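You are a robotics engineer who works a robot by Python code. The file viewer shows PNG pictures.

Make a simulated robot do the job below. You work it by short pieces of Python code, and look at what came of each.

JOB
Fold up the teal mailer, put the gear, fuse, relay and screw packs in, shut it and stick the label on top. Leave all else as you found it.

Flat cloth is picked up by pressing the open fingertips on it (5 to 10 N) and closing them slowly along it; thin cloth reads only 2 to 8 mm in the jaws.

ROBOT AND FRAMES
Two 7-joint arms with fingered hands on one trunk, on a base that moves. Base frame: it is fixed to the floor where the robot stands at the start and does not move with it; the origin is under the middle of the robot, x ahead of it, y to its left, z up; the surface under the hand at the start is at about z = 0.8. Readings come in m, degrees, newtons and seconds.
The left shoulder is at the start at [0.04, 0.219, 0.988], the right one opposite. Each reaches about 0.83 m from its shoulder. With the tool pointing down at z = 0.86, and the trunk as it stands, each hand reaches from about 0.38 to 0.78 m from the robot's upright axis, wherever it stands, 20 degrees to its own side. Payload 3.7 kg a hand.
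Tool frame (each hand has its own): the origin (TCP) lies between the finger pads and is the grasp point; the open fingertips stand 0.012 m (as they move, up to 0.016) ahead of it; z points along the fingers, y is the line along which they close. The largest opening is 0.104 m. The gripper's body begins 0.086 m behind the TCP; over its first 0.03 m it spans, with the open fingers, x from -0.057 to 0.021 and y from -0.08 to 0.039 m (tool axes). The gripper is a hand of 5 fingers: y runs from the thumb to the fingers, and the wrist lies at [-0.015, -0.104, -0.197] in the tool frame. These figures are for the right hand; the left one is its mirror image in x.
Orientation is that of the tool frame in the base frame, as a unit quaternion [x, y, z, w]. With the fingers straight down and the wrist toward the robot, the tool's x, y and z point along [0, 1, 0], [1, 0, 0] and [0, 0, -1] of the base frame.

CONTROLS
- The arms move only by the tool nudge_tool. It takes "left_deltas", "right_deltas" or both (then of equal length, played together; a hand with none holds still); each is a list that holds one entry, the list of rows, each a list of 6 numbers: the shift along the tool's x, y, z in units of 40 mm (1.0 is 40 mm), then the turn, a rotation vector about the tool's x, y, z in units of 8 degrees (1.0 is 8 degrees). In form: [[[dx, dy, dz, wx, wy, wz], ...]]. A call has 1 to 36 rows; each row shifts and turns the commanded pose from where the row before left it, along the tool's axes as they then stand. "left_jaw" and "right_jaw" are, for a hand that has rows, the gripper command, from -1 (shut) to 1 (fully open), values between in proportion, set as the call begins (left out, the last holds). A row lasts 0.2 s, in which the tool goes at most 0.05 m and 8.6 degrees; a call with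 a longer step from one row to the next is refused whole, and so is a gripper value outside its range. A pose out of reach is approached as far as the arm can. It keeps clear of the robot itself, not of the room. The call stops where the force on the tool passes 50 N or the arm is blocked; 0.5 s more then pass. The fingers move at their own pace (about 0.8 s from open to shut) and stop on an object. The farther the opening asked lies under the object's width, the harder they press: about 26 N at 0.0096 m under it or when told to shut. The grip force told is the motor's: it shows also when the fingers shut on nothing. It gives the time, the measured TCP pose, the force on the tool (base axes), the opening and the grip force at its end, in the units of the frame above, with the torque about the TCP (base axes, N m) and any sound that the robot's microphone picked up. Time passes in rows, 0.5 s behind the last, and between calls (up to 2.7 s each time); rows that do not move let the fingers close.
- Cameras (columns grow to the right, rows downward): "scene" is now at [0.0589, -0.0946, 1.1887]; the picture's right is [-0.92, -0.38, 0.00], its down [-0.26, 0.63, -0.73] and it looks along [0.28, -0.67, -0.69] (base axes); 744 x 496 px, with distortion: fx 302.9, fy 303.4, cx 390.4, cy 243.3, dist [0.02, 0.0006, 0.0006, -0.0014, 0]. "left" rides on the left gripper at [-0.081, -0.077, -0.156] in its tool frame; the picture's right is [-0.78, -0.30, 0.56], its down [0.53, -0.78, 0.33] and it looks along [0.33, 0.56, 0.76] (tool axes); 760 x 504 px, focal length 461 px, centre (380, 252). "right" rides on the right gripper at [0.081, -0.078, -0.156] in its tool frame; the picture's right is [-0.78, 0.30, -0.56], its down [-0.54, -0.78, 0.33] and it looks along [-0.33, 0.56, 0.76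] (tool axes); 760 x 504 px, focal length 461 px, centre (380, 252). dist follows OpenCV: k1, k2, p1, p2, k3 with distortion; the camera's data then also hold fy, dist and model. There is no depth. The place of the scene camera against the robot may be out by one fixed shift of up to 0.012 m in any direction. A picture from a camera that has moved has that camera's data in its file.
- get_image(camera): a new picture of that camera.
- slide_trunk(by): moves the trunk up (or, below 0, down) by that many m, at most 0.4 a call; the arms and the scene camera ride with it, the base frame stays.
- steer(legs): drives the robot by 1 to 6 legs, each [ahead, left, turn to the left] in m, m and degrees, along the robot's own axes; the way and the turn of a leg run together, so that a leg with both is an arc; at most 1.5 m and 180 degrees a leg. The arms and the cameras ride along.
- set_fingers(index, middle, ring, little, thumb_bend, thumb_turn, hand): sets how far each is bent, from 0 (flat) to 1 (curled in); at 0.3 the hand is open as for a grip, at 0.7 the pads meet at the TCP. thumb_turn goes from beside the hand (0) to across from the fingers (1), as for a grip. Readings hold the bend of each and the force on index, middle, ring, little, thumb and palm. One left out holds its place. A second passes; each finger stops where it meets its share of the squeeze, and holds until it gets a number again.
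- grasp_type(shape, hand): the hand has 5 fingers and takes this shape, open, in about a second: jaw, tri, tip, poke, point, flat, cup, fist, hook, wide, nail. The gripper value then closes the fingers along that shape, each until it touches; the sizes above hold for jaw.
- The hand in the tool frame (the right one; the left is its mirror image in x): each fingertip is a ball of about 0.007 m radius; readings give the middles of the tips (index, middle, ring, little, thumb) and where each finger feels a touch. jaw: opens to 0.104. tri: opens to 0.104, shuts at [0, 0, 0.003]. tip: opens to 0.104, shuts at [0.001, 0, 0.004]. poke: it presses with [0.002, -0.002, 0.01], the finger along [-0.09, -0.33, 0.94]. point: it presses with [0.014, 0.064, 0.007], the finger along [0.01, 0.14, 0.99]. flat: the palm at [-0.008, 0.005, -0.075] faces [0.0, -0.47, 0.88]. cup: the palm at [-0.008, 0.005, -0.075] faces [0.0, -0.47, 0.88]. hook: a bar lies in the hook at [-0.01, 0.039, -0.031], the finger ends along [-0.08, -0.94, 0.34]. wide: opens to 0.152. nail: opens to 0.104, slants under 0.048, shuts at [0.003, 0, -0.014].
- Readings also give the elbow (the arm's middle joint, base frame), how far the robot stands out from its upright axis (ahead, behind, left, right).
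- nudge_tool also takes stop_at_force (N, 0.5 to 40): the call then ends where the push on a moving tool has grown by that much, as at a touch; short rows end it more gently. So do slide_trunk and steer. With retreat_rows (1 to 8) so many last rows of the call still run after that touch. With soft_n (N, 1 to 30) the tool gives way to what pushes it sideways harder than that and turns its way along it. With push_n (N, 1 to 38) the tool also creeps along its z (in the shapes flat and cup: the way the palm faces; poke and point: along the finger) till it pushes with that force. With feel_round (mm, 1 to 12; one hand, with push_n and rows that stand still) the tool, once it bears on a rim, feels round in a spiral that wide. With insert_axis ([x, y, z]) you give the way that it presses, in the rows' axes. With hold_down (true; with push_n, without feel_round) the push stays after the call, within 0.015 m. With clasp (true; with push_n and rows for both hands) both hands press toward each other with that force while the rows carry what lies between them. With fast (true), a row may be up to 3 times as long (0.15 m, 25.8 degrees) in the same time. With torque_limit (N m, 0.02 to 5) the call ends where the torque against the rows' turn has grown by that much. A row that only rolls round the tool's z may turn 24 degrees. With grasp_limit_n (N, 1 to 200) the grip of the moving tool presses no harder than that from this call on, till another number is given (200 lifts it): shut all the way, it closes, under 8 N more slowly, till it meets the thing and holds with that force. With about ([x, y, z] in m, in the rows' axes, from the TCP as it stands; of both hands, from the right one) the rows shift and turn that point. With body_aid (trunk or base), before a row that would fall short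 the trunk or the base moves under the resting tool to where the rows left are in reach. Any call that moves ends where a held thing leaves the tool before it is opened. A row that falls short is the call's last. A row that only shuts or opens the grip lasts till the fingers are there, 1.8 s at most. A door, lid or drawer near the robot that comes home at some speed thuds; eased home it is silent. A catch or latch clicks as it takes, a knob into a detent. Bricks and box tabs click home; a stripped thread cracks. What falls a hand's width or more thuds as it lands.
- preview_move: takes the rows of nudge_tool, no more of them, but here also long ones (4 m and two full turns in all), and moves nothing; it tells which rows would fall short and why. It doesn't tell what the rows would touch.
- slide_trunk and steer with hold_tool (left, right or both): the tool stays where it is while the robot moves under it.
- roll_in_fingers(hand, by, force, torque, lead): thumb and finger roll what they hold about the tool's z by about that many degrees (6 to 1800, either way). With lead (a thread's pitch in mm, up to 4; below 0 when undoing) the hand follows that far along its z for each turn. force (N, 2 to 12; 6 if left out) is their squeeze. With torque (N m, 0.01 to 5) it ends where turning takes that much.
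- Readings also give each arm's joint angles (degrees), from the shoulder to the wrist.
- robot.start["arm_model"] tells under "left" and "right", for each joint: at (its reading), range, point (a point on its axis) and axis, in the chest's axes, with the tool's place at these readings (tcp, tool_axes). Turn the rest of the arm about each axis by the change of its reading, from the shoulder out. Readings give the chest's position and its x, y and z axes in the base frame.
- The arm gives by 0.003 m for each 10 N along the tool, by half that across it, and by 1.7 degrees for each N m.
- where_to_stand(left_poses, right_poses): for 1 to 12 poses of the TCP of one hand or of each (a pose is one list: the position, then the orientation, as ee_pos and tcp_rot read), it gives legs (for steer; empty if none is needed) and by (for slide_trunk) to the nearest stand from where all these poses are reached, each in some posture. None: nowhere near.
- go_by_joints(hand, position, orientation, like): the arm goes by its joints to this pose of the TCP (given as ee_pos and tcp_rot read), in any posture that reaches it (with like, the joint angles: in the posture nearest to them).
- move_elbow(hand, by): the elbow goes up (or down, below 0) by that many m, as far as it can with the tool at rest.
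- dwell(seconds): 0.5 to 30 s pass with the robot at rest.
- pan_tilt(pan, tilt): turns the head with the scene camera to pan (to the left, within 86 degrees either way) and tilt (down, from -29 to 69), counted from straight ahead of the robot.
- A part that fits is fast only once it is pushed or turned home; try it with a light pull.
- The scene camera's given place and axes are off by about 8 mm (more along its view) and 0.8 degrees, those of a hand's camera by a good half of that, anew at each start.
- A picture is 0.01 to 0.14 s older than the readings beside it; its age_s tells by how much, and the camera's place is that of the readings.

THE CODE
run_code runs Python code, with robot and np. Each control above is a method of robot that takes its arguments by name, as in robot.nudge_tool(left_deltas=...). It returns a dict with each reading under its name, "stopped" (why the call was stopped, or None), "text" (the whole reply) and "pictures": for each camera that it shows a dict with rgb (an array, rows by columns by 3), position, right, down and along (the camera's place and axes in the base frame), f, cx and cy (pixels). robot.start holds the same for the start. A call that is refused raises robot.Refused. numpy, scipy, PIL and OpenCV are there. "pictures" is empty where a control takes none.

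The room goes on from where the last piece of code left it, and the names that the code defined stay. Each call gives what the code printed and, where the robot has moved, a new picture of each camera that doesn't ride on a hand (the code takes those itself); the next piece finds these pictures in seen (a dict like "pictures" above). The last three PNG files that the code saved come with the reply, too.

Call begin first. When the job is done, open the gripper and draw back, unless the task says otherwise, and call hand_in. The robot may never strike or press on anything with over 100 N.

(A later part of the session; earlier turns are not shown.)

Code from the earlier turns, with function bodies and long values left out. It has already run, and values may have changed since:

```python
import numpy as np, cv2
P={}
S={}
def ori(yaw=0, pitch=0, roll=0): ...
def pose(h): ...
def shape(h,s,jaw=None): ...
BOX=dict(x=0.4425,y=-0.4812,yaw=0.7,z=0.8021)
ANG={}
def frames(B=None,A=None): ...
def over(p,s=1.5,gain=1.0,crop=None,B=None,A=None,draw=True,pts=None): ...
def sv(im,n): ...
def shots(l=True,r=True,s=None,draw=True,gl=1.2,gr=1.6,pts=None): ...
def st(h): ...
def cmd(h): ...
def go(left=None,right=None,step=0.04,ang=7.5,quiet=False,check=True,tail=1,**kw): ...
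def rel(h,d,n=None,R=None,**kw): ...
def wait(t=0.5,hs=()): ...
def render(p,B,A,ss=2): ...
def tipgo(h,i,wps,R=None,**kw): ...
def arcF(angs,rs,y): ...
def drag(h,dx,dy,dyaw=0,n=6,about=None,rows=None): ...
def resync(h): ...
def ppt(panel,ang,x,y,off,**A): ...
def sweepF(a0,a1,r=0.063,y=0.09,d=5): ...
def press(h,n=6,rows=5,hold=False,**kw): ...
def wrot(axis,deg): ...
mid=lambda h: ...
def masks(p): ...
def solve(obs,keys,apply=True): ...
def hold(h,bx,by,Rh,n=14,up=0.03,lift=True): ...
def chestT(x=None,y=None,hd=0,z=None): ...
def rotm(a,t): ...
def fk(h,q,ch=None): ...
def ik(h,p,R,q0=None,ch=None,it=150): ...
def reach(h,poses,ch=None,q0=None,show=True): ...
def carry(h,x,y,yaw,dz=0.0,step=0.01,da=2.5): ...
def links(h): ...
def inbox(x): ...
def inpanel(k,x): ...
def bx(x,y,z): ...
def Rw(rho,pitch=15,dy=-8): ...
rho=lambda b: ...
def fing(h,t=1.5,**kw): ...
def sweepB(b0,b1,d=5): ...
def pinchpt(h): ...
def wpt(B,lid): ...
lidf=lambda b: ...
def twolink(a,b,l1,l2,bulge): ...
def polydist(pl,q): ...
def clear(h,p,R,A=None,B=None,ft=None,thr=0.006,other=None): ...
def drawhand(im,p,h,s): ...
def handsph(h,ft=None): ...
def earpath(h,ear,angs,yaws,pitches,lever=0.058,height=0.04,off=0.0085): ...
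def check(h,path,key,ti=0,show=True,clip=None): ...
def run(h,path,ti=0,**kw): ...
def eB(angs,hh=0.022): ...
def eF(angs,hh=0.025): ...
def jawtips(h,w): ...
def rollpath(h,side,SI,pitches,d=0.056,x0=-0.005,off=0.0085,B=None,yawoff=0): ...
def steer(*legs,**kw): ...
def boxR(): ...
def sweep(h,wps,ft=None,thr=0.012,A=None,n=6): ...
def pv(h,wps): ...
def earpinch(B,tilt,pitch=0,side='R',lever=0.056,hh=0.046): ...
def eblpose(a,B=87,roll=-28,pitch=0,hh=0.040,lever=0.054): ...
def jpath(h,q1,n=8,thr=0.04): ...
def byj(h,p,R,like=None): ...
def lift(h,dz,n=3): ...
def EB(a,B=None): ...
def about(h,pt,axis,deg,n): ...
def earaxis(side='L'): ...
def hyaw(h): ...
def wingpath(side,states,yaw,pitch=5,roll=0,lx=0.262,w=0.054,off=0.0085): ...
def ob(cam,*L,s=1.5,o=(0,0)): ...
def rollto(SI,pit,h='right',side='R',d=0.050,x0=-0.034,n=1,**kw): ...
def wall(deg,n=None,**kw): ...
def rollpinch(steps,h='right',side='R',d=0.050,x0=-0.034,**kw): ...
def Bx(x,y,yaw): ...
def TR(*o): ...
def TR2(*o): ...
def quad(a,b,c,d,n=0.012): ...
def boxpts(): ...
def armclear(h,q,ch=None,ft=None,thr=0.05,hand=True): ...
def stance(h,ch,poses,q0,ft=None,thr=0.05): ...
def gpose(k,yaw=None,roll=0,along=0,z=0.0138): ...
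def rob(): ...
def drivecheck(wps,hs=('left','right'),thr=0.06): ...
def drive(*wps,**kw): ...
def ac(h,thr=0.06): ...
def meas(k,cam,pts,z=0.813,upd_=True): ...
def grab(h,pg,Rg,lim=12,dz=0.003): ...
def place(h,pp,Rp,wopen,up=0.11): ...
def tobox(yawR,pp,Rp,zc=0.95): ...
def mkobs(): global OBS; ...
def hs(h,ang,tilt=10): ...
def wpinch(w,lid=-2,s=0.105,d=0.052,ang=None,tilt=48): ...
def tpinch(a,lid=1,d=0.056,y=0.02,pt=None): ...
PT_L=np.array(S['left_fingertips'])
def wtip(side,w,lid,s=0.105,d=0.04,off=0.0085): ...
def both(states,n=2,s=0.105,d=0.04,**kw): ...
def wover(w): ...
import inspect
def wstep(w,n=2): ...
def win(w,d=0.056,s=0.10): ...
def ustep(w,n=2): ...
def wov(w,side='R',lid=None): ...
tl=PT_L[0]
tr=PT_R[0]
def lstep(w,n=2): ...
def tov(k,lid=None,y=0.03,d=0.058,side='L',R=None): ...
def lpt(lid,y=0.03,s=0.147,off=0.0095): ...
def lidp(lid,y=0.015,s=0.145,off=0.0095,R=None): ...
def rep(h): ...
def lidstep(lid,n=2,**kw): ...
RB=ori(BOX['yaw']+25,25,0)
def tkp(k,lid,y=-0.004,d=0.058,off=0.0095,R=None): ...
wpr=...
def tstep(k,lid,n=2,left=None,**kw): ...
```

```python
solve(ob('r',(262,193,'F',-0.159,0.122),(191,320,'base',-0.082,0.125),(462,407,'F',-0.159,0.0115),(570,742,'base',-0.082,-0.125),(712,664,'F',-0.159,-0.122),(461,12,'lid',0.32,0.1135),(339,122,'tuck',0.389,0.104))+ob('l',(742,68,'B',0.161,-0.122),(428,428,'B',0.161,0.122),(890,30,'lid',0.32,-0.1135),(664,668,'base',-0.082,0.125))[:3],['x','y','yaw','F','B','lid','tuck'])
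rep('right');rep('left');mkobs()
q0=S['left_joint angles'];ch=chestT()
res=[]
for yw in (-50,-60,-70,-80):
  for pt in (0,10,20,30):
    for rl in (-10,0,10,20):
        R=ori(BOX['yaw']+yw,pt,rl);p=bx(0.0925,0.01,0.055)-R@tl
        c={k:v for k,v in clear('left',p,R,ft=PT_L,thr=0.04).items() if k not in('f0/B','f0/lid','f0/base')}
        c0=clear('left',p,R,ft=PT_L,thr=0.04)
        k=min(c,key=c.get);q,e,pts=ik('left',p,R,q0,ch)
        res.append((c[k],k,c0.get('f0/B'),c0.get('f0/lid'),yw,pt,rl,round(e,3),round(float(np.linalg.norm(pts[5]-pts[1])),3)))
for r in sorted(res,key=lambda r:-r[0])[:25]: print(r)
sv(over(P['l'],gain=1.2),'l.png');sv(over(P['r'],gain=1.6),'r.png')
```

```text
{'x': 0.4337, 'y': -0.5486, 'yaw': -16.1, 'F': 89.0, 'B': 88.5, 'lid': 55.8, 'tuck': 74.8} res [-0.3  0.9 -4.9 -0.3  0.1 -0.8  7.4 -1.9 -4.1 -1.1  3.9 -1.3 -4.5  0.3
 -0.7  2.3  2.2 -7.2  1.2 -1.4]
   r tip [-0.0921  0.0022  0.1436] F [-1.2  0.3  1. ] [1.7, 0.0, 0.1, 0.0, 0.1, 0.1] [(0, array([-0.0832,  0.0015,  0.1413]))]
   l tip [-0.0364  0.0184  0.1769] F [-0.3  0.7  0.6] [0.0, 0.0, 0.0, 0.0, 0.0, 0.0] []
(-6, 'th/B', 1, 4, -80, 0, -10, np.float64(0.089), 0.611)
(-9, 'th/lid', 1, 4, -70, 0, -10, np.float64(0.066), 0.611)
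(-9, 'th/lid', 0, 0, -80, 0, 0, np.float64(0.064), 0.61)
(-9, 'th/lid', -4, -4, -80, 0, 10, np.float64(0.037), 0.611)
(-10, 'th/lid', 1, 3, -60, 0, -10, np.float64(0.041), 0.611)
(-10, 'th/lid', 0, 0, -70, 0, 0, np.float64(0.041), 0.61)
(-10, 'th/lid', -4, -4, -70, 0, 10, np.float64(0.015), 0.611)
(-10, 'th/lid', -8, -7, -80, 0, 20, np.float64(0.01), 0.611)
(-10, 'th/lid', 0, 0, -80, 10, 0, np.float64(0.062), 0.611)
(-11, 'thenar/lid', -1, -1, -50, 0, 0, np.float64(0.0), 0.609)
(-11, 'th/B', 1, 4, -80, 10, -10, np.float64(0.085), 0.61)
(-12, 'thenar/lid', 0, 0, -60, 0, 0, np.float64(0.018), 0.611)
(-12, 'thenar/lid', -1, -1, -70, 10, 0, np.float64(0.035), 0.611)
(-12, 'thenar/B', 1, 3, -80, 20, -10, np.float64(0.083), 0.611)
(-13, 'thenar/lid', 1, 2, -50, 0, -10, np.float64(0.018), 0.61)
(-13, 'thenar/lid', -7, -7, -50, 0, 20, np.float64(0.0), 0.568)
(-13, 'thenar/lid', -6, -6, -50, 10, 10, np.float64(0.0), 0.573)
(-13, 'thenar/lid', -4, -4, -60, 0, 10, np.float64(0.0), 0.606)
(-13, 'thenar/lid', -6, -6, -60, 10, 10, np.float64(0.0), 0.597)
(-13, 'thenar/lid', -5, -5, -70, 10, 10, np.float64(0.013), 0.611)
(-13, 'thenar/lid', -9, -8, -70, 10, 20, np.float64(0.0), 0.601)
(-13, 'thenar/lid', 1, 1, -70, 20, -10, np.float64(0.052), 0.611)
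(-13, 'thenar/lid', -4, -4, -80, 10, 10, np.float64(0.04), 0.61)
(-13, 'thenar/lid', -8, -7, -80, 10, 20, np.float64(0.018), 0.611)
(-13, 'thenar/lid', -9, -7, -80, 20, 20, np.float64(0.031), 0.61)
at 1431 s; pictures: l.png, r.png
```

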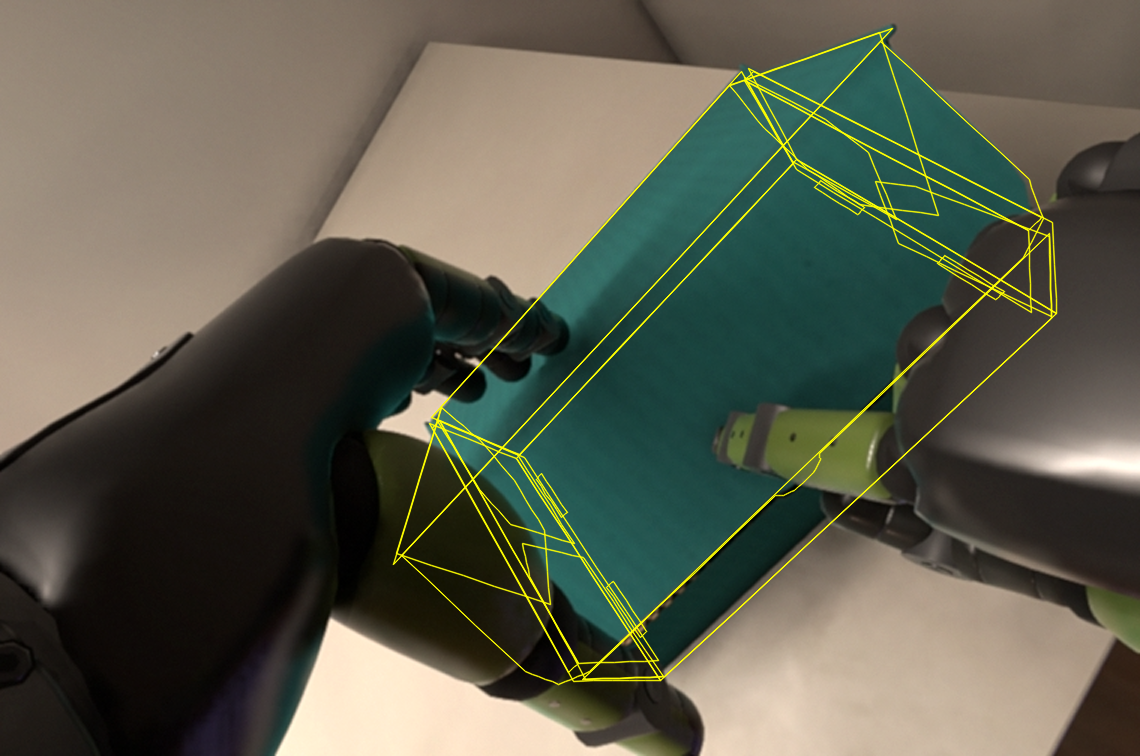

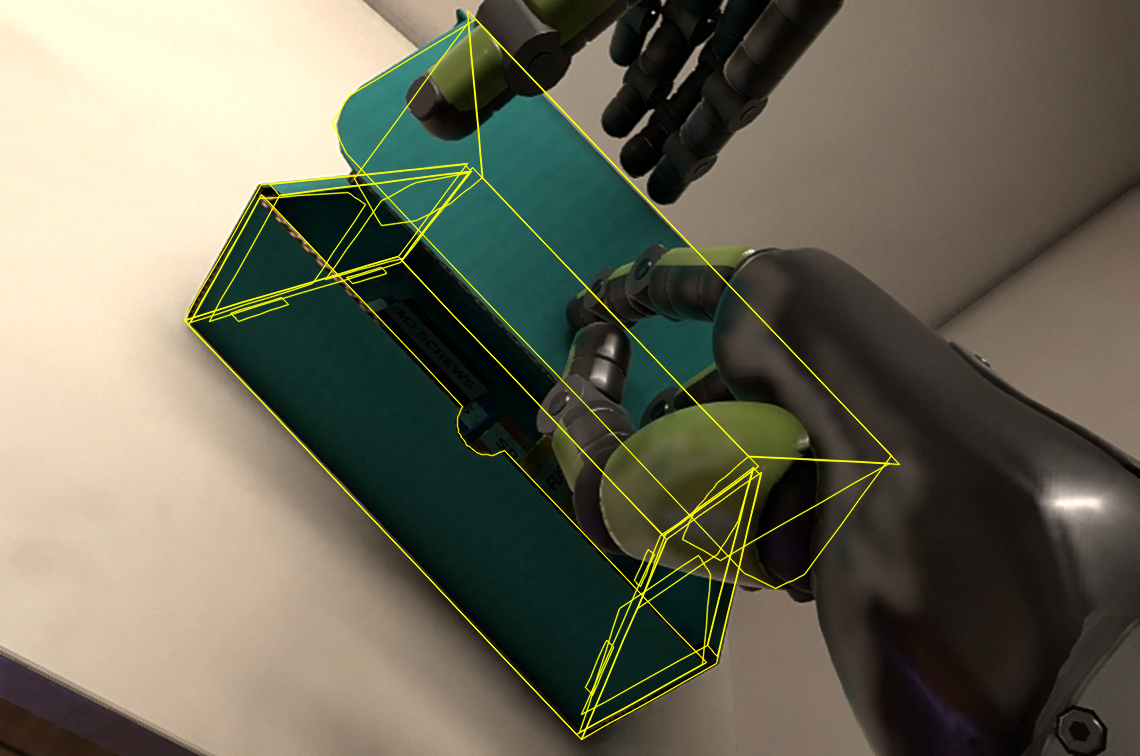

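```python
res=[]
for s_ in (0.02,0.03,0.04):
 for yw in (-30,-40,-50,-60,-70):
  for pt in (-10,0,10):
    for rl in (-20,-10,0,10):
        R=ori(BOX['yaw']+yw,pt,rl);p=lpt(55.8,0.005,s_)-R@tl
        c={k:v for k,v in clear('left',p,R,ft=PT_L,thr=0.05).items() if k not in('f0/B','f0/lid','f0/base')}
        k=min(c,key=c.get);q,e,pts=ik('left',p,R,q0,ch)
        if e<0.002: res.append((c[k],k,s_,yw,pt,rl,round(float(np.linalg.norm(pts[5]-pts[1])),3),np.round(q).astype(int).tolist()))
for r in sorted(res,key=lambda r:-r[0])[:16]: print(r)
```

```text
(14, 'th/lid', 0.03, -70, -10, 10, 0.608, [84, -1, -77, 19, 91, -64, -54])
(14, 'th/lid', 0.04, -60, -10, 0, 0.611, [85, -5, -74, 8, 93, -69, -48])
(14, 'th/lid', 0.04, -70, -10, 10, 0.6, [84, 4, -79, 29, 89, -64, -47])
(10, 'th/lid', 0.02, -60, -10, 10, 0.6, [83, 3, -80, 29, 85, -61, -35])
(10, 'th/lid', 0.03, -60, -10, 10, 0.592, [83, 6, -81, 36, 84, -61, -31])
(10, 'th/lid', 0.04, -60, -10, 10, 0.584, [83, 9, -82, 42, 83, -62, -27])
(9, 'th/lid', 0.02, -50, -10, 0, 0.61, [83, -2, -76, 16, 88, -64, -33])
(9, 'th/lid', 0.03, -50, -10, 0, 0.602, [83, 3, -77, 28, 87, -65, -25])
(9, 'th/lid', 0.04, -50, -10, 0, 0.593, [83, 7, -78, 35, 86, -65, -21])
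(8, 'th/lid', 0.02, -40, -10, -10, 0.611, [83, -5, -72, 8, 92, -66, -28])
(8, 'th/lid', 0.03, -40, -10, -10, 0.604, [82, 4, -74, 26, 90, -66, -17])
(8, 'th/lid', 0.04, -40, -10, -10, 0.595, [81, 7, -75, 34, 89, -66, -12])
(6, 'th/lid', 0.02, -40, -10, 0, 0.594, [82, 5, -79, 35, 81, -62, -9])
(6, 'th/lid', 0.02, -50, -10, 10, 0.587, [83, 6, -83, 40, 78, -60, -15])
(6, 'th/lid', 0.02, -70, 0, 10, 0.604, [80, 5, -74, 25, 97, -57, -60])
(6, 'th/lid', 0.03, -40, -10, 0, 0.586, [82, 8, -80, 41, 80, -63, -5])
at 1431 s; pictures: none, as the robot has not moved
```

```python
rel('left',boxR()@np.array([0.03,0.02,0.035]),quiet=True)
shape('left','point');print(np.array(S['left_fingertips'])[[0,4]])
RH=ori(BOX['yaw']-50,-10,4)
def hp(lid,off=0.0095,s=0.034,y=0.005): return lpt(lid,y,s,off)-RH@tl,RH
wpl=[(bx(0.05,0.02,0.19)-RH@tl,RH),hp(55.8,0.04),hp(55.8,0.016)+(3,)]
print(sweep('left',wpl,thr=0.015),pv('left',wpl))
go(left=wpl);rep('left');rep('right')
shots(l=True,r=True,s=None)
```

```text
[[-0.0132  0.06    0.0022]
 [-0.0176  0.0332 -0.0265]]
{'f0/lid': (6, 2)} every row is in reach
L p[ 0.4825 -0.5003  0.9239] err[-2.5  0.  -2.1] z[-0.01  0.18 -0.98] y[ 0.41 -0.9  -0.17] F[-0.6 -0.2 -0.1] w0.0 ff[0.0, 0.1, 0.0, 0.0, 0.0, 0.1] el[ 0.25 -0.23  1.13] q[82, 7, -75, 39, 79, -65, -18]
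   l tip [0.0601 0.0073 0.1073] F [-0.5 -0.4 -0.1] [0.0, 0.1, 0.0, 0.0, 0.0, 0.1] []
   r tip [-0.0922  0.002   0.1444] F [-0.9  0.5  0.6] [1.9, 0.0, 0.1, 0.1, 0.0, 0.0] [(0, array([-0.0823,  0.0013,  0.1425]))]
at 1436 s; pictures: scene, l.png, r.png
```

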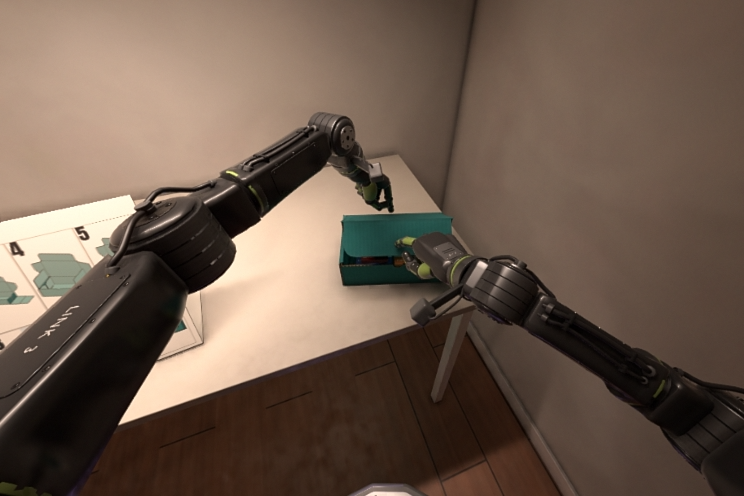

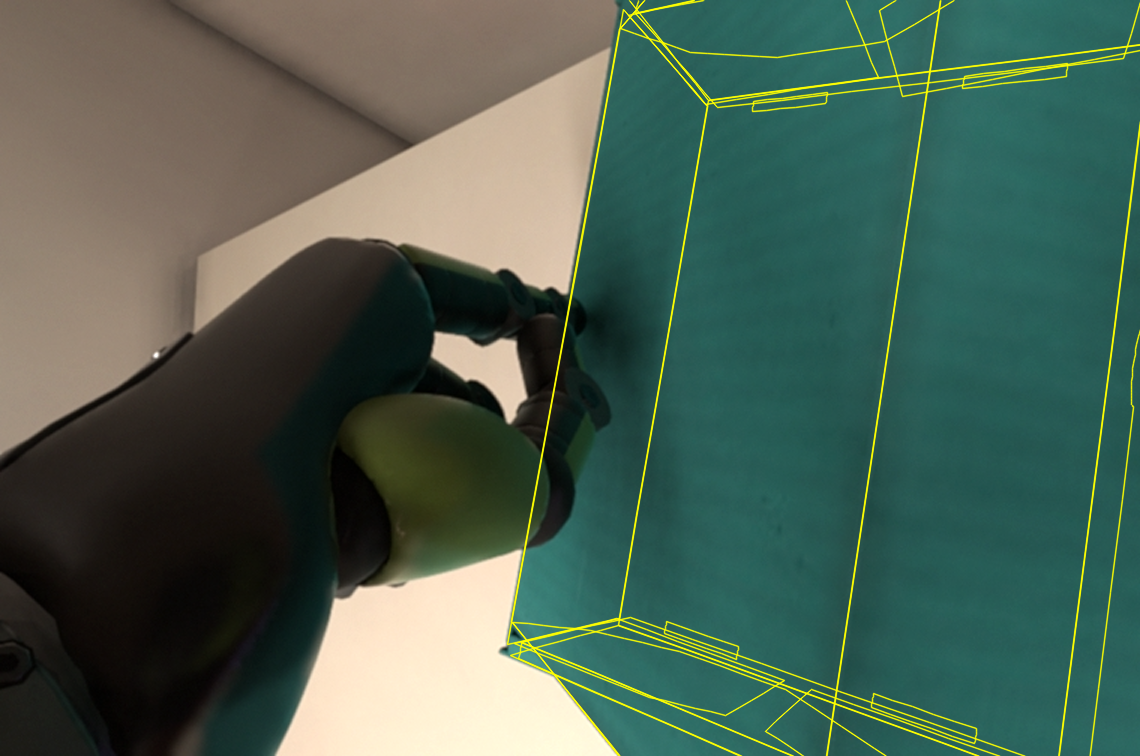

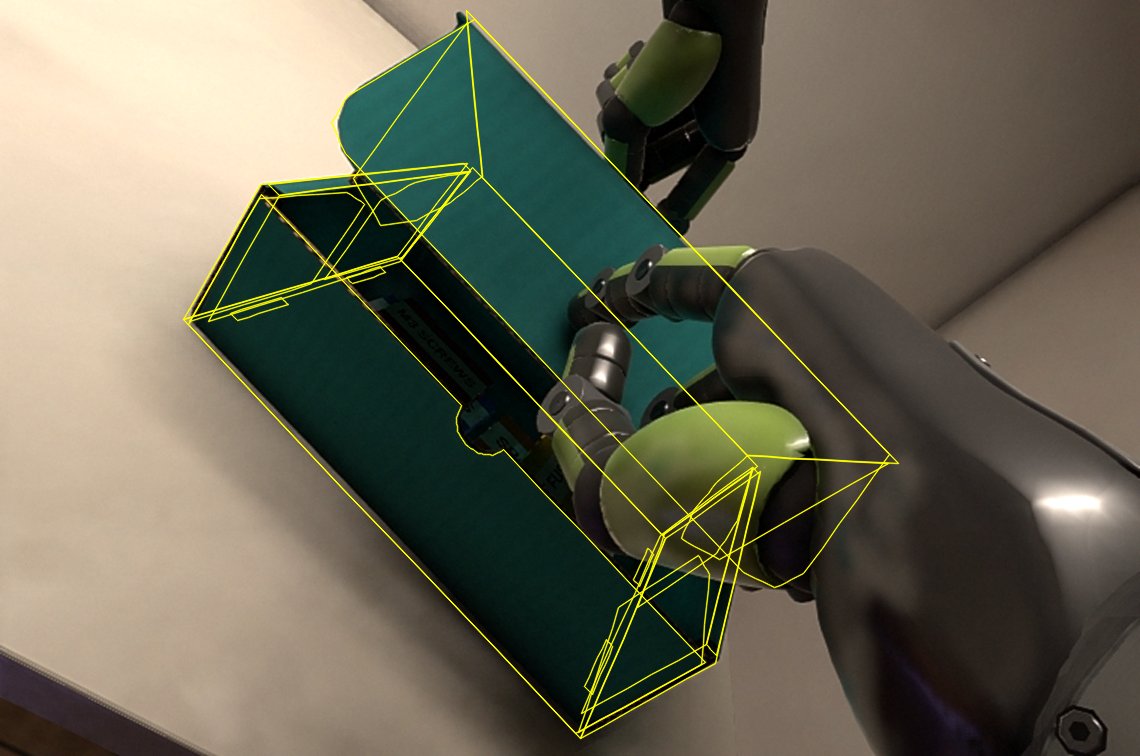

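```python
offL=0.016
while offL>0.006:
    offL-=0.0015
    go(left=[hp(55.8,offL)+(1,)],quiet=True);print(round(offL,4),end='');rep('left')
    if S['left_finger forces'][0]>1.5: break
rep('right')
# where the right finger sits on the tuck
F_=frames();tip=pose('right')[0]+pose('right')[1]@np.array(S['right_fingertips'][0])
print('on tuck',np.round((np.linalg.inv(F_['tuck'])@np.r_[tip,1])[:3]-[0.32,0,0],4))
print('cmd err',np.round(boxR().T@(tip-(cmd('right')[0]+RB@tr)),4))
```

```text
0.0145   l tip [0.0601 0.0082 0.1076] F [ 0.1 -0.1 -0.7] [0.1, 0.1, 0.0, 0.0, 0.1, 0.1] []
0.013   l tip [0.0589 0.0082 0.1063] F [ 0.4 -0.8  0.5] [0.0, 0.0, 0.0, 0.0, 0.0, 0.0] []
0.0115   l tip [0.0577 0.0081 0.1056] F [ 1.4  1.3 -0.2] [0.1, 0.0, 0.0, 0.0, 0.1, 0.0] []
0.01   l tip [0.0574 0.0072 0.1051] F [ 0.5  0.  -0.9] [0.4, 0.1, 0.0, 0.0, 0.0, 0.1] []
0.0085   l tip [0.0588 0.0075 0.1058] F [ 0.5 -0.5  0. ] [0.0, 0.0, 0.0, 0.1, 0.0, 0.1] []
0.007   l tip [0.0582 0.0058 0.1065] F [ 0.5  0.4 -0.2] [0.1, 0.0, 0.1, 0.0, 0.1, 0.0] []
0.0055   l tip [0.0569 0.0042 0.1048] F [ 0.4 -0.5  0.1] [0.4, 0.0, 0.0, 0.2, 0.1, 0.1] [(0, array([0.0535, 0.0045, 0.1001]))]
   r tip [-0.0917  0.0018  0.1429] F [-1.5 -0.   1.2] [1.5, 0.0, 0.0, 0.0, 0.0, 0.0] [(0, array([-0.0826,  0.0017,  0.1416]))]
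on tuck [ 0.0545  0.0018 -0.007 ]
cmd err [-0.      0.0032 -0.0063]
at 1442 s; pictures: scene
```

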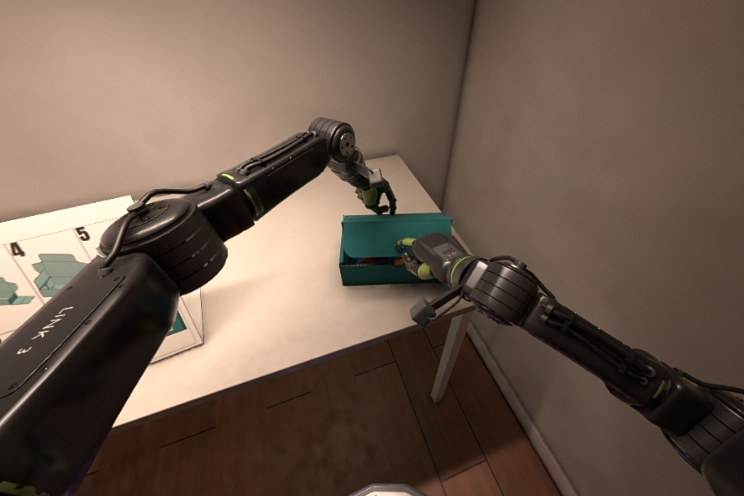

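```python
wait(0.6);st('left');st('right');print(np.array(S['left_fingertips'])[0],np.array(S['right_fingertips'])[0]);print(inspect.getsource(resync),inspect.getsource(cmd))
shots(l=True,r=False,s=None)
```

```text
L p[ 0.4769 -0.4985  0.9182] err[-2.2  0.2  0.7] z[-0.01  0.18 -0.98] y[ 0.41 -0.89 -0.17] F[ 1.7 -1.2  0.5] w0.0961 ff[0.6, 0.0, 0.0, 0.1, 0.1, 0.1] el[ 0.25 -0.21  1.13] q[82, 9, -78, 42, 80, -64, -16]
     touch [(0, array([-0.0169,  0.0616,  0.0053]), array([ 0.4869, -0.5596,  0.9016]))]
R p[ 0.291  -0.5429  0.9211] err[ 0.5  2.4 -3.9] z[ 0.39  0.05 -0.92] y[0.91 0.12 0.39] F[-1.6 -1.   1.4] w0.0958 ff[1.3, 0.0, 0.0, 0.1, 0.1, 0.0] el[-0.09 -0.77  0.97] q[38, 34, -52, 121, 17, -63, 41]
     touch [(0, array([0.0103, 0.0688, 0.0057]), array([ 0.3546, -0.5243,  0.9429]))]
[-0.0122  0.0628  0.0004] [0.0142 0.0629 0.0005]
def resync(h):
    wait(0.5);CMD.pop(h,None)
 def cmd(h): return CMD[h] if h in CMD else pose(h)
at 1442 s; pictures: scene, l.png
```

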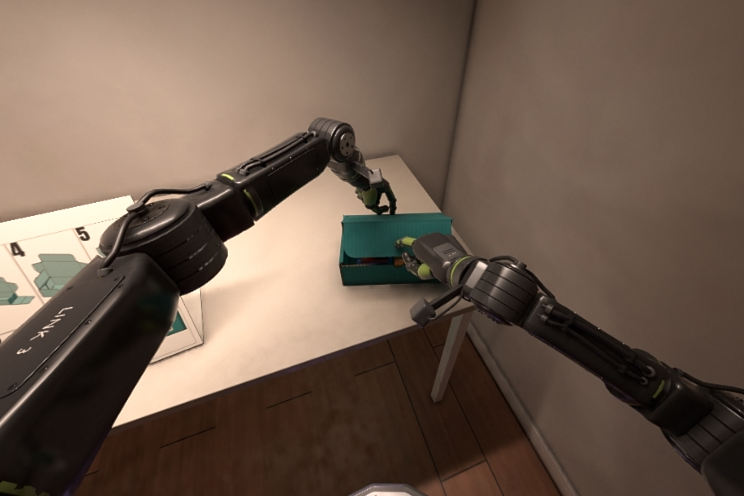

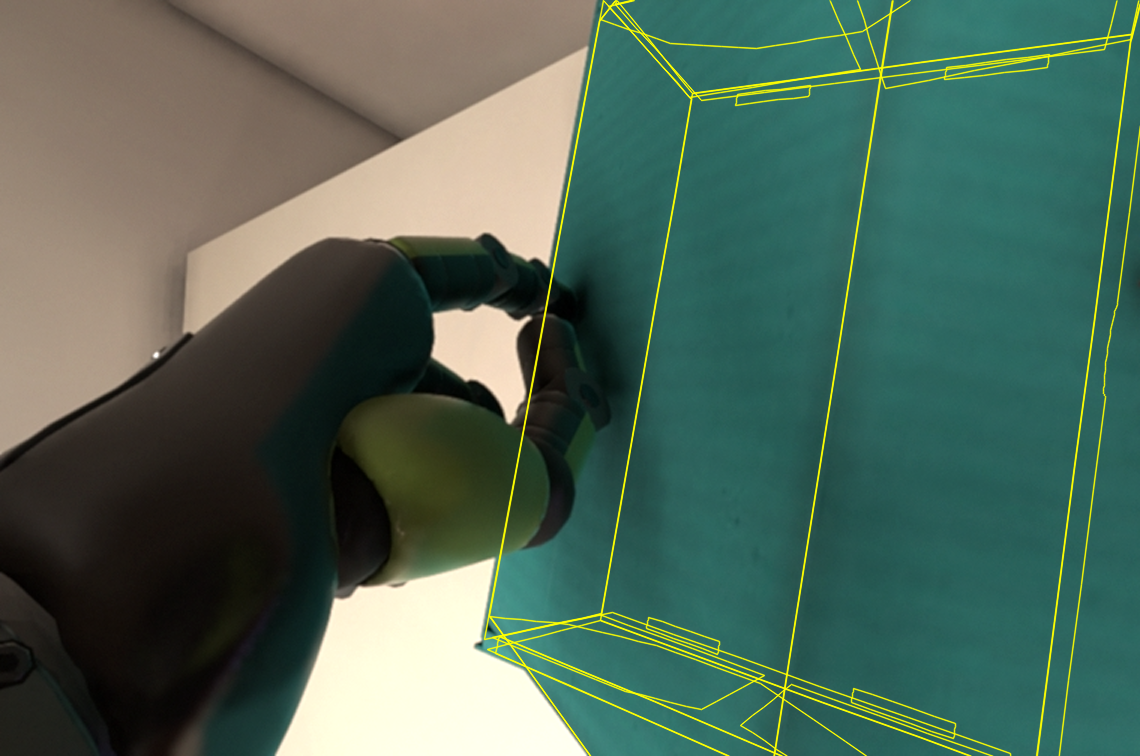

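```python
press('left',4.5,rows=4,hold=True);resync('right');rep('left');rep('right')
def tstep(k,lid,n=2,d=0.055,y=0.0,off=0.0085):
    p,R=tkp(k,lid,y=y,d=d,off=off)
    r=go(right=[(p,R,n)],quiet=True);ANG['tuck']=k;ANG['lid']=lid
    print(k,lid,'want',np.round(inbox(p+R@tr),4),r['stopped']);rep('right');rep('left')
for k in (82,92): tstep(k,56)
shots(l=True,r=True,s=None)
```

```text
L p[ 0.4777 -0.4979  0.9169] z[-0.01  0.17 -0.98] y[ 0.41 -0.9  -0.16] F[1.1 0.4 2.9] w0.0 ff[3.0, 0.1, 0.1, 0.0, 0.0, 0.0] el[ 0.25 -0.21  1.13] q[81, 9, -78, 42, 80, -63, -16]
     touch [(0, array([-0.017 ,  0.0631,  0.0034]), array([ 0.4883, -0.5608,  0.9023]))]
   l tip [0.0601 0.0039 0.1029] F [1.1 0.  3.1] [3.3, 0.0, 0.1, 0.0, 0.0, 0.1] [(0, array([0.0582, 0.0019, 0.0976]))]
   r tip [-0.0929  0.0019  0.1424] F [-0.8 -0.1  1.2] [1.1, 0.0, 0.0, 0.0, 0.1, 0.0] [(0, array([-0.0832,  0.0022,  0.14  ]))]
82 56 want [-0.0894 -0.      0.1373] None
   r tip [-0.0897 -0.0006  0.1413] F [-0.9  0.8  0.9] [1.8, 0.0, 0.1, 0.0, 0.1, 0.1] [(0, array([-0.0813, -0.0009,  0.1381]))]
   l tip [0.0587 0.005  0.1022] F [ 1.4 -1.6  3.9] [3.0, 0.1, 0.0, 0.1, 0.0, 0.1] [(0, array([0.0565, 0.0018, 0.0972]))]
92 56 want [-0.0828 -0.      0.1301] None
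   r tip [-0.0863  0.0001  0.1292] F [-2.4  0.4  0.2] [2.4, 0.0, 0.0, 0.0, 0.1, 0.0] [(0, array([-0.0773,  0.0013,  0.1276]))]
   l tip [0.0582 0.0059 0.0984] F [ 0.4 -1.   3.7] [3.7, 0.1, 0.0, 0.1, 0.1, 0.0] [(0, array([0.0572, 0.0015, 0.0925]))]
at 1446 s; pictures: scene, l.png, r.png
```

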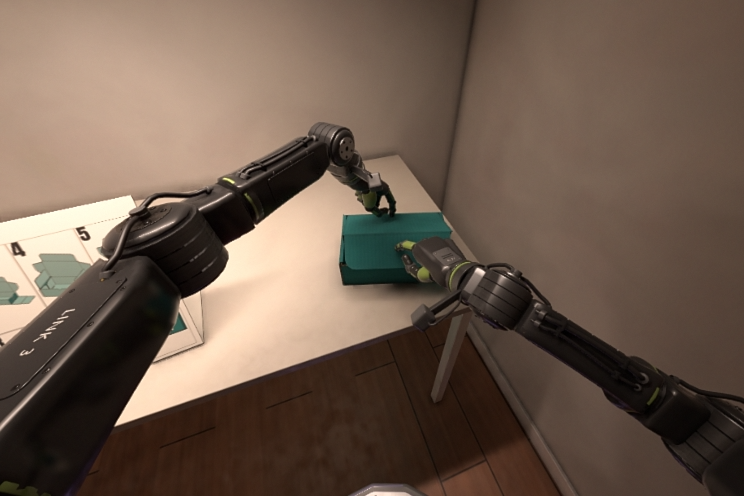

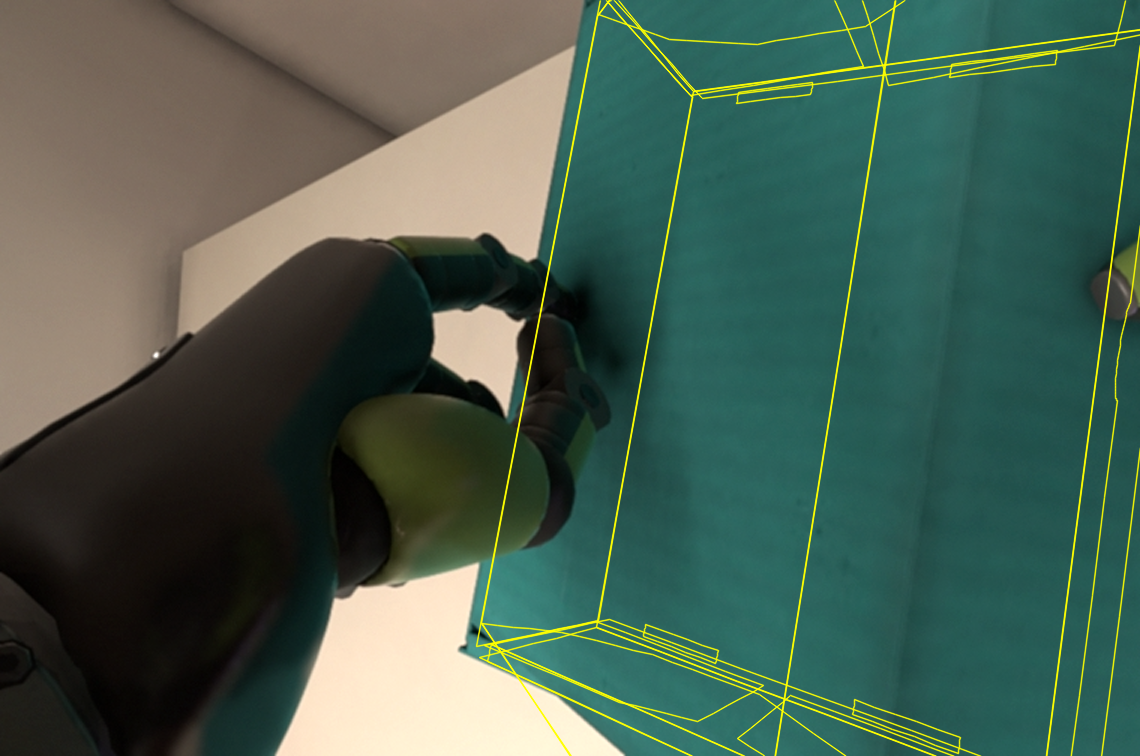

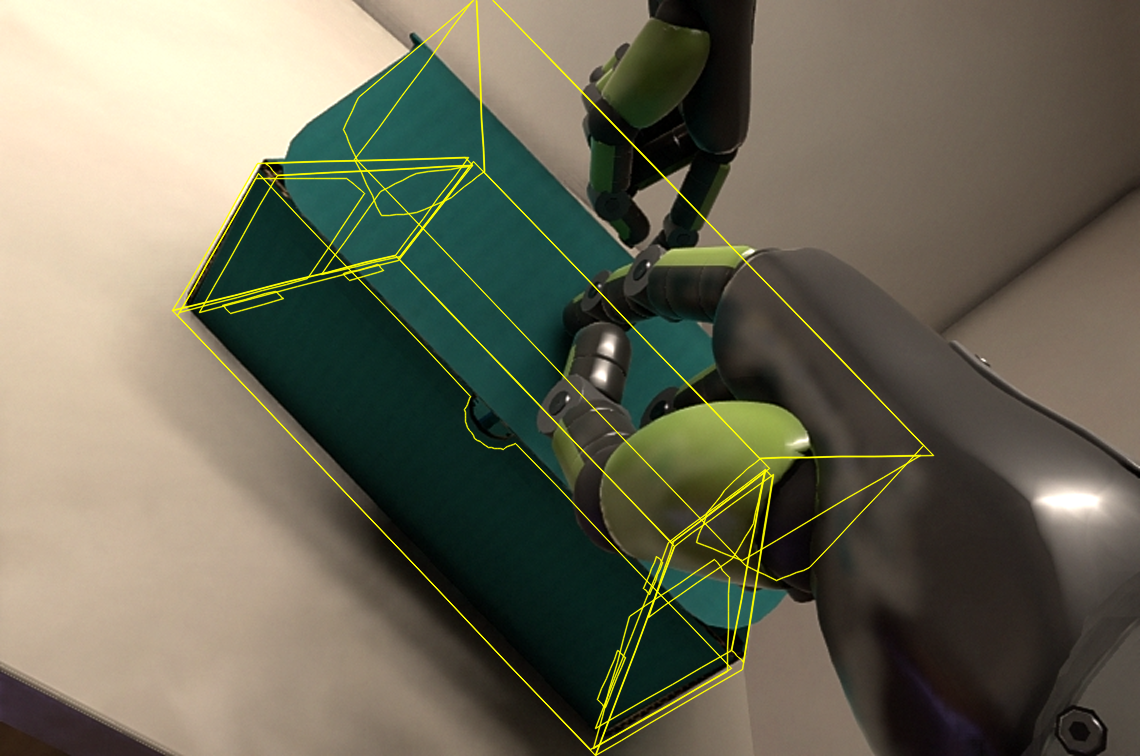

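```python
lift('left',0.018,2)
rep('right')
go(right=[(bx(-0.093,0,0.142)-RB@tr,RB,2),(bx(-0.105,0,0.165)-RB@tr,RB,3),(bx(-0.115,0,0.19)-RB@tr,RB,3)],quiet=True);rep('right');rep('left')
ANG['lid']=50;ANG['tuck']=60
shots(l=True,r=True,s=(290,520,140,320))
```

```text
L p[ 0.4777 -0.497   0.928 ] z[-0.01  0.18 -0.98] y[ 0.41 -0.9  -0.17] F[ 0.7 -0.3 -0.4] w0.0961 ff[0.0, 0.0, 0.0, 0.1, 0.1, 0.0] el[ 0.25 -0.21  1.14] q[82, 10, -77, 44, 80, -65, -16]
   r tip [-0.0842 -0.0002  0.1306] F [ 0.2 -0.3  1.5] [1.0, 0.0, 0.1, 0.0, 0.1, 0.1] [(0, array([-0.0753, -0.0001,  0.1273]))]
   r tip [-0.1143 -0.      0.1887] F [ 0.1  0.1 -0.2] [0.0, 0.0, 0.0, 0.0, 0.0, 0.1] []
   l tip [0.0571 0.0052 0.1152] F [0.1 0.1 0.1] [0.8, 0.0, 0.1, 0.0, 0.0, 0.1] [(0, array([0.0536, 0.0065, 0.1105]))]
at 1450 s; pictures: scene, l.png, r.png, s.png
```

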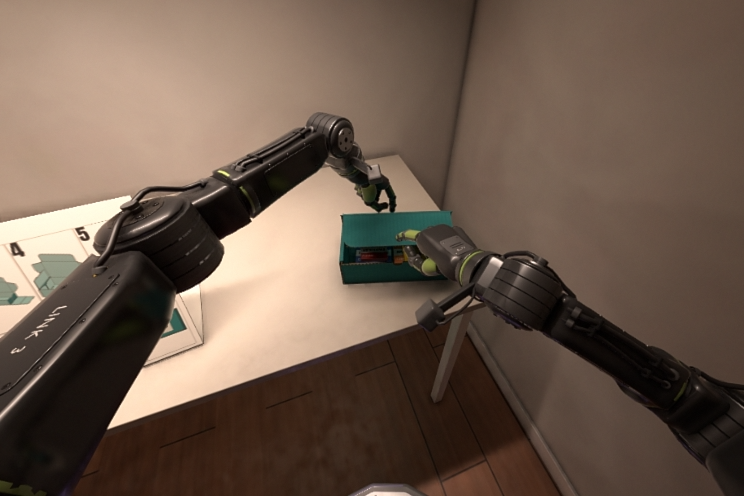

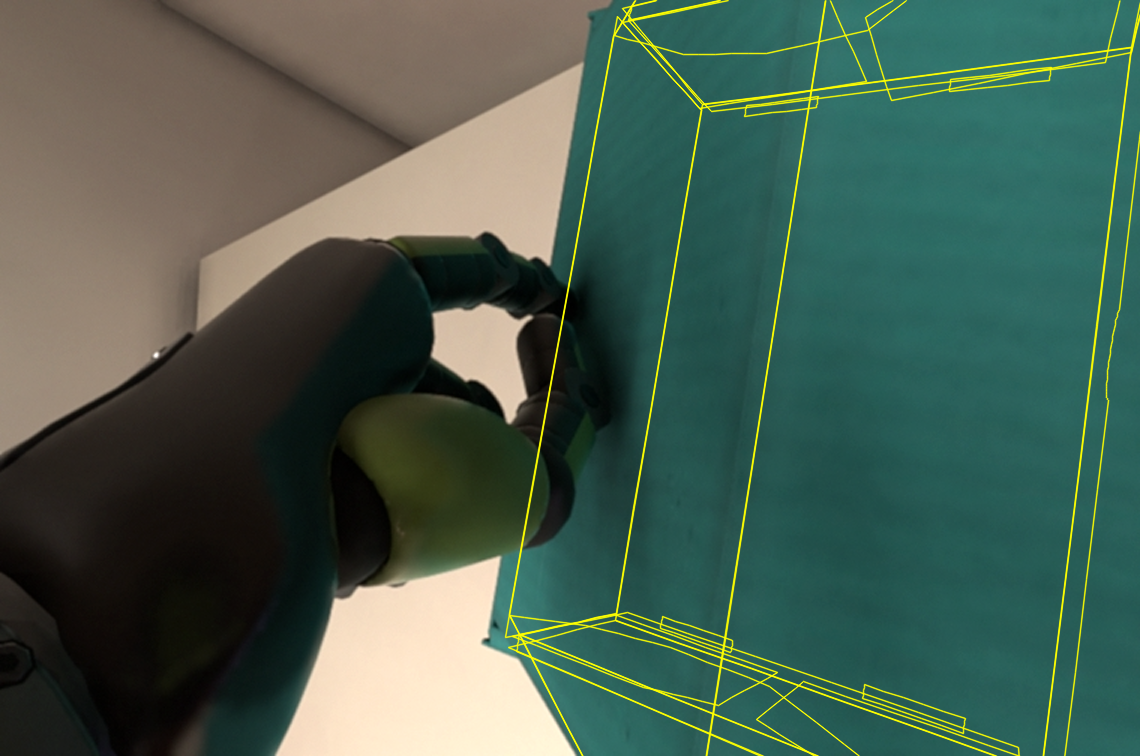

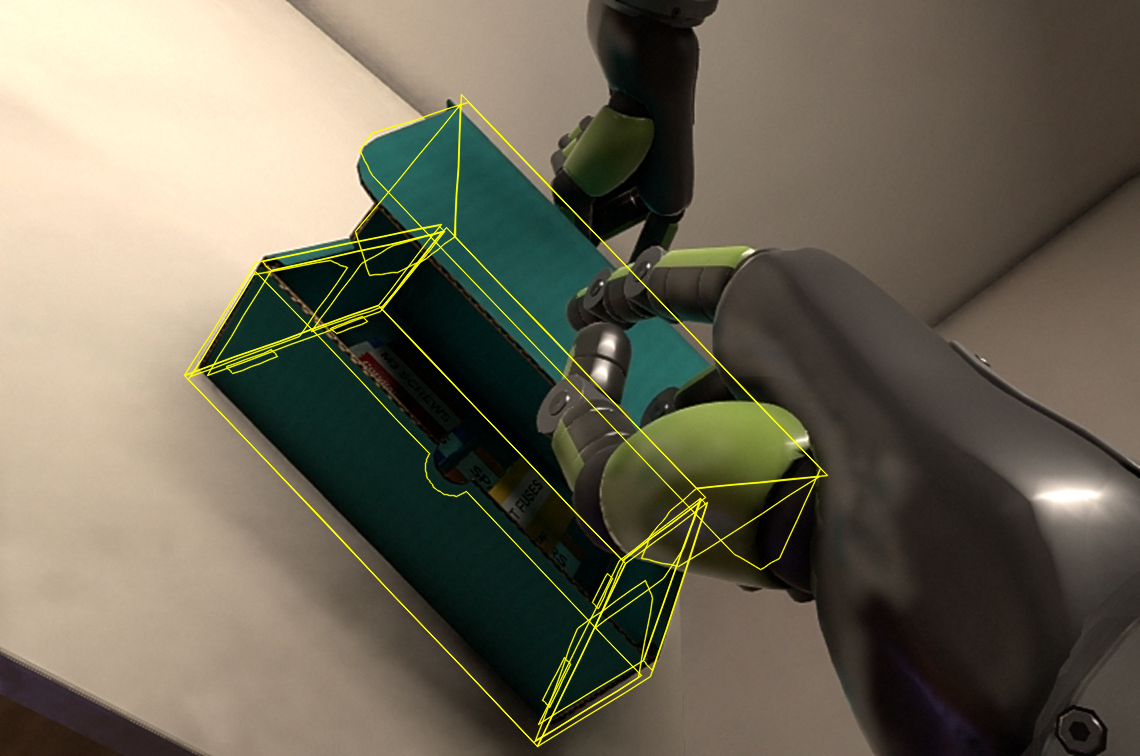

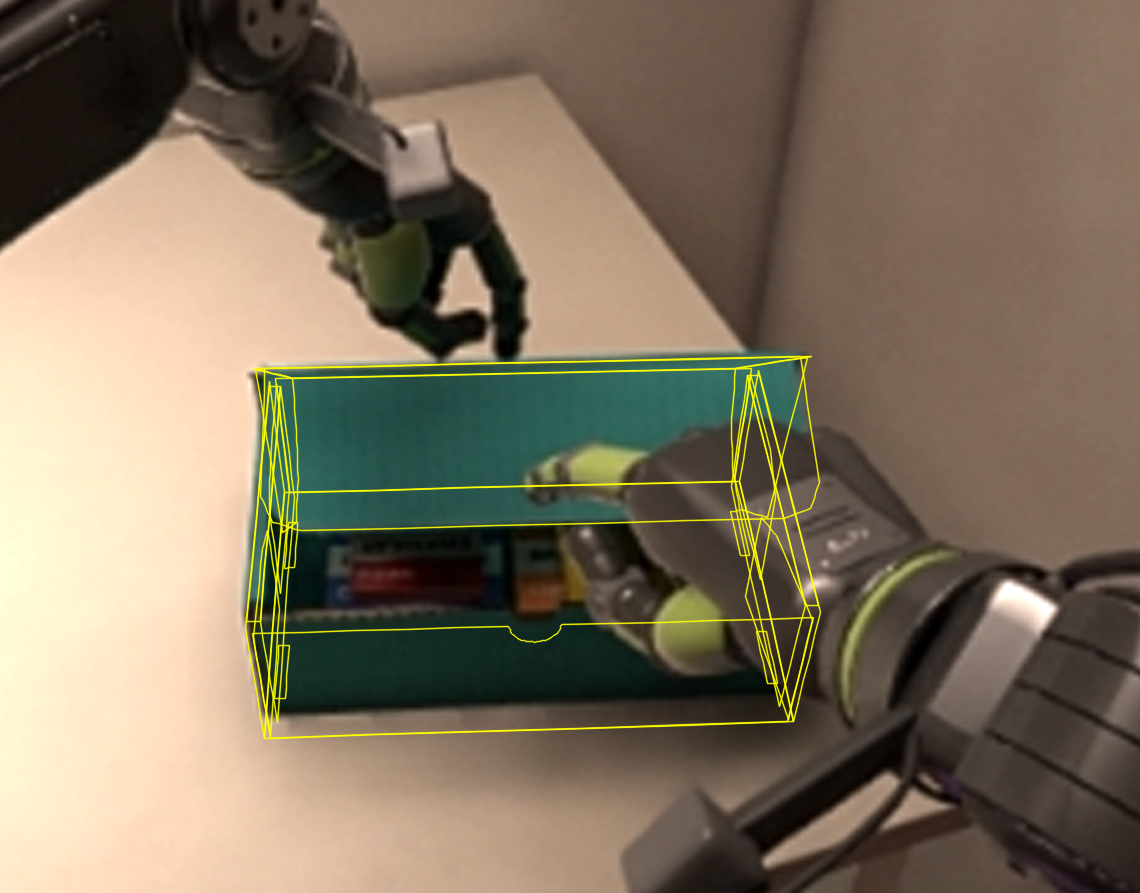

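```python
lift('left',0.04,2)
rel('right',boxR()@np.array([-0.01,0,0.015]),quiet=True)
x,y,hd=rob()
drive((x+0.06,y-0.005,hd+2),hold_tool='both')
print(rob());resync('left');resync('right');st('left');st('right');ac('left',0.08);ac('right',0.12)
shape('left','poke');wait(1.0);PK_L=np.array(S['left_fingertips']);print(PK_L)
shots(l=True,r=True,s=None)
```

```text
L p[ 0.4786 -0.4983  0.97  ] z[-0.01  0.18 -0.98] y[ 0.41 -0.9  -0.17] F[ 0.2 -0.5 -0.6] w0.0002 ff[0.1, 0.1, 0.1, 0.1, 0.0, 0.0] el[ 0.25 -0.21  1.15] q[86, 9, -76, 44, 80, -69, -16]
   >> ['cut short: leg 1']
base [-0.1154 -0.3392] -17.7 chest z 1.1723 [0.679, 0.337, 0.351, 0.493]
(np.float64(-0.11543372560702031), np.float64(-0.3391685495332419), -17.7)
L p[ 0.4767 -0.4983  0.9698] z[-0.01  0.18 -0.98] y[ 0.41 -0.89 -0.17] F[-0.2  0.3 -0.1] w0.0002 ff[0.0, 0.0, 0.1, 0.0, 0.0, 0.0] el[ 0.3  -0.18  1.15] q[86, 14, -79, 62, 78, -70, -2]
R p[ 0.2599 -0.5351  0.9786] z[ 0.42  0.06 -0.91] y[0.9  0.12 0.42] F[-0.9 -0.6 -0.1] w0.0 ff[0.0, 0.0, 0.0, 0.0, 0.1, 0.0] el[-0.05 -0.8   0.98] q[36, 41, -48, 143, 17, -78, 48]
   arm left {'hand/box': 39}
   arm right {'hand/box': 69}
[[-0.002   0.0009  0.003 ]
 [ 0.0094 -0.004  -0.0465]
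 [ 0.0252 -0.0075 -0.0545]
 [ 0.0365 -0.0094 -0.0625]
 [-0.0053 -0.0035 -0.0407]]
at 1457 s; pictures: scene, l.png, r.png
```

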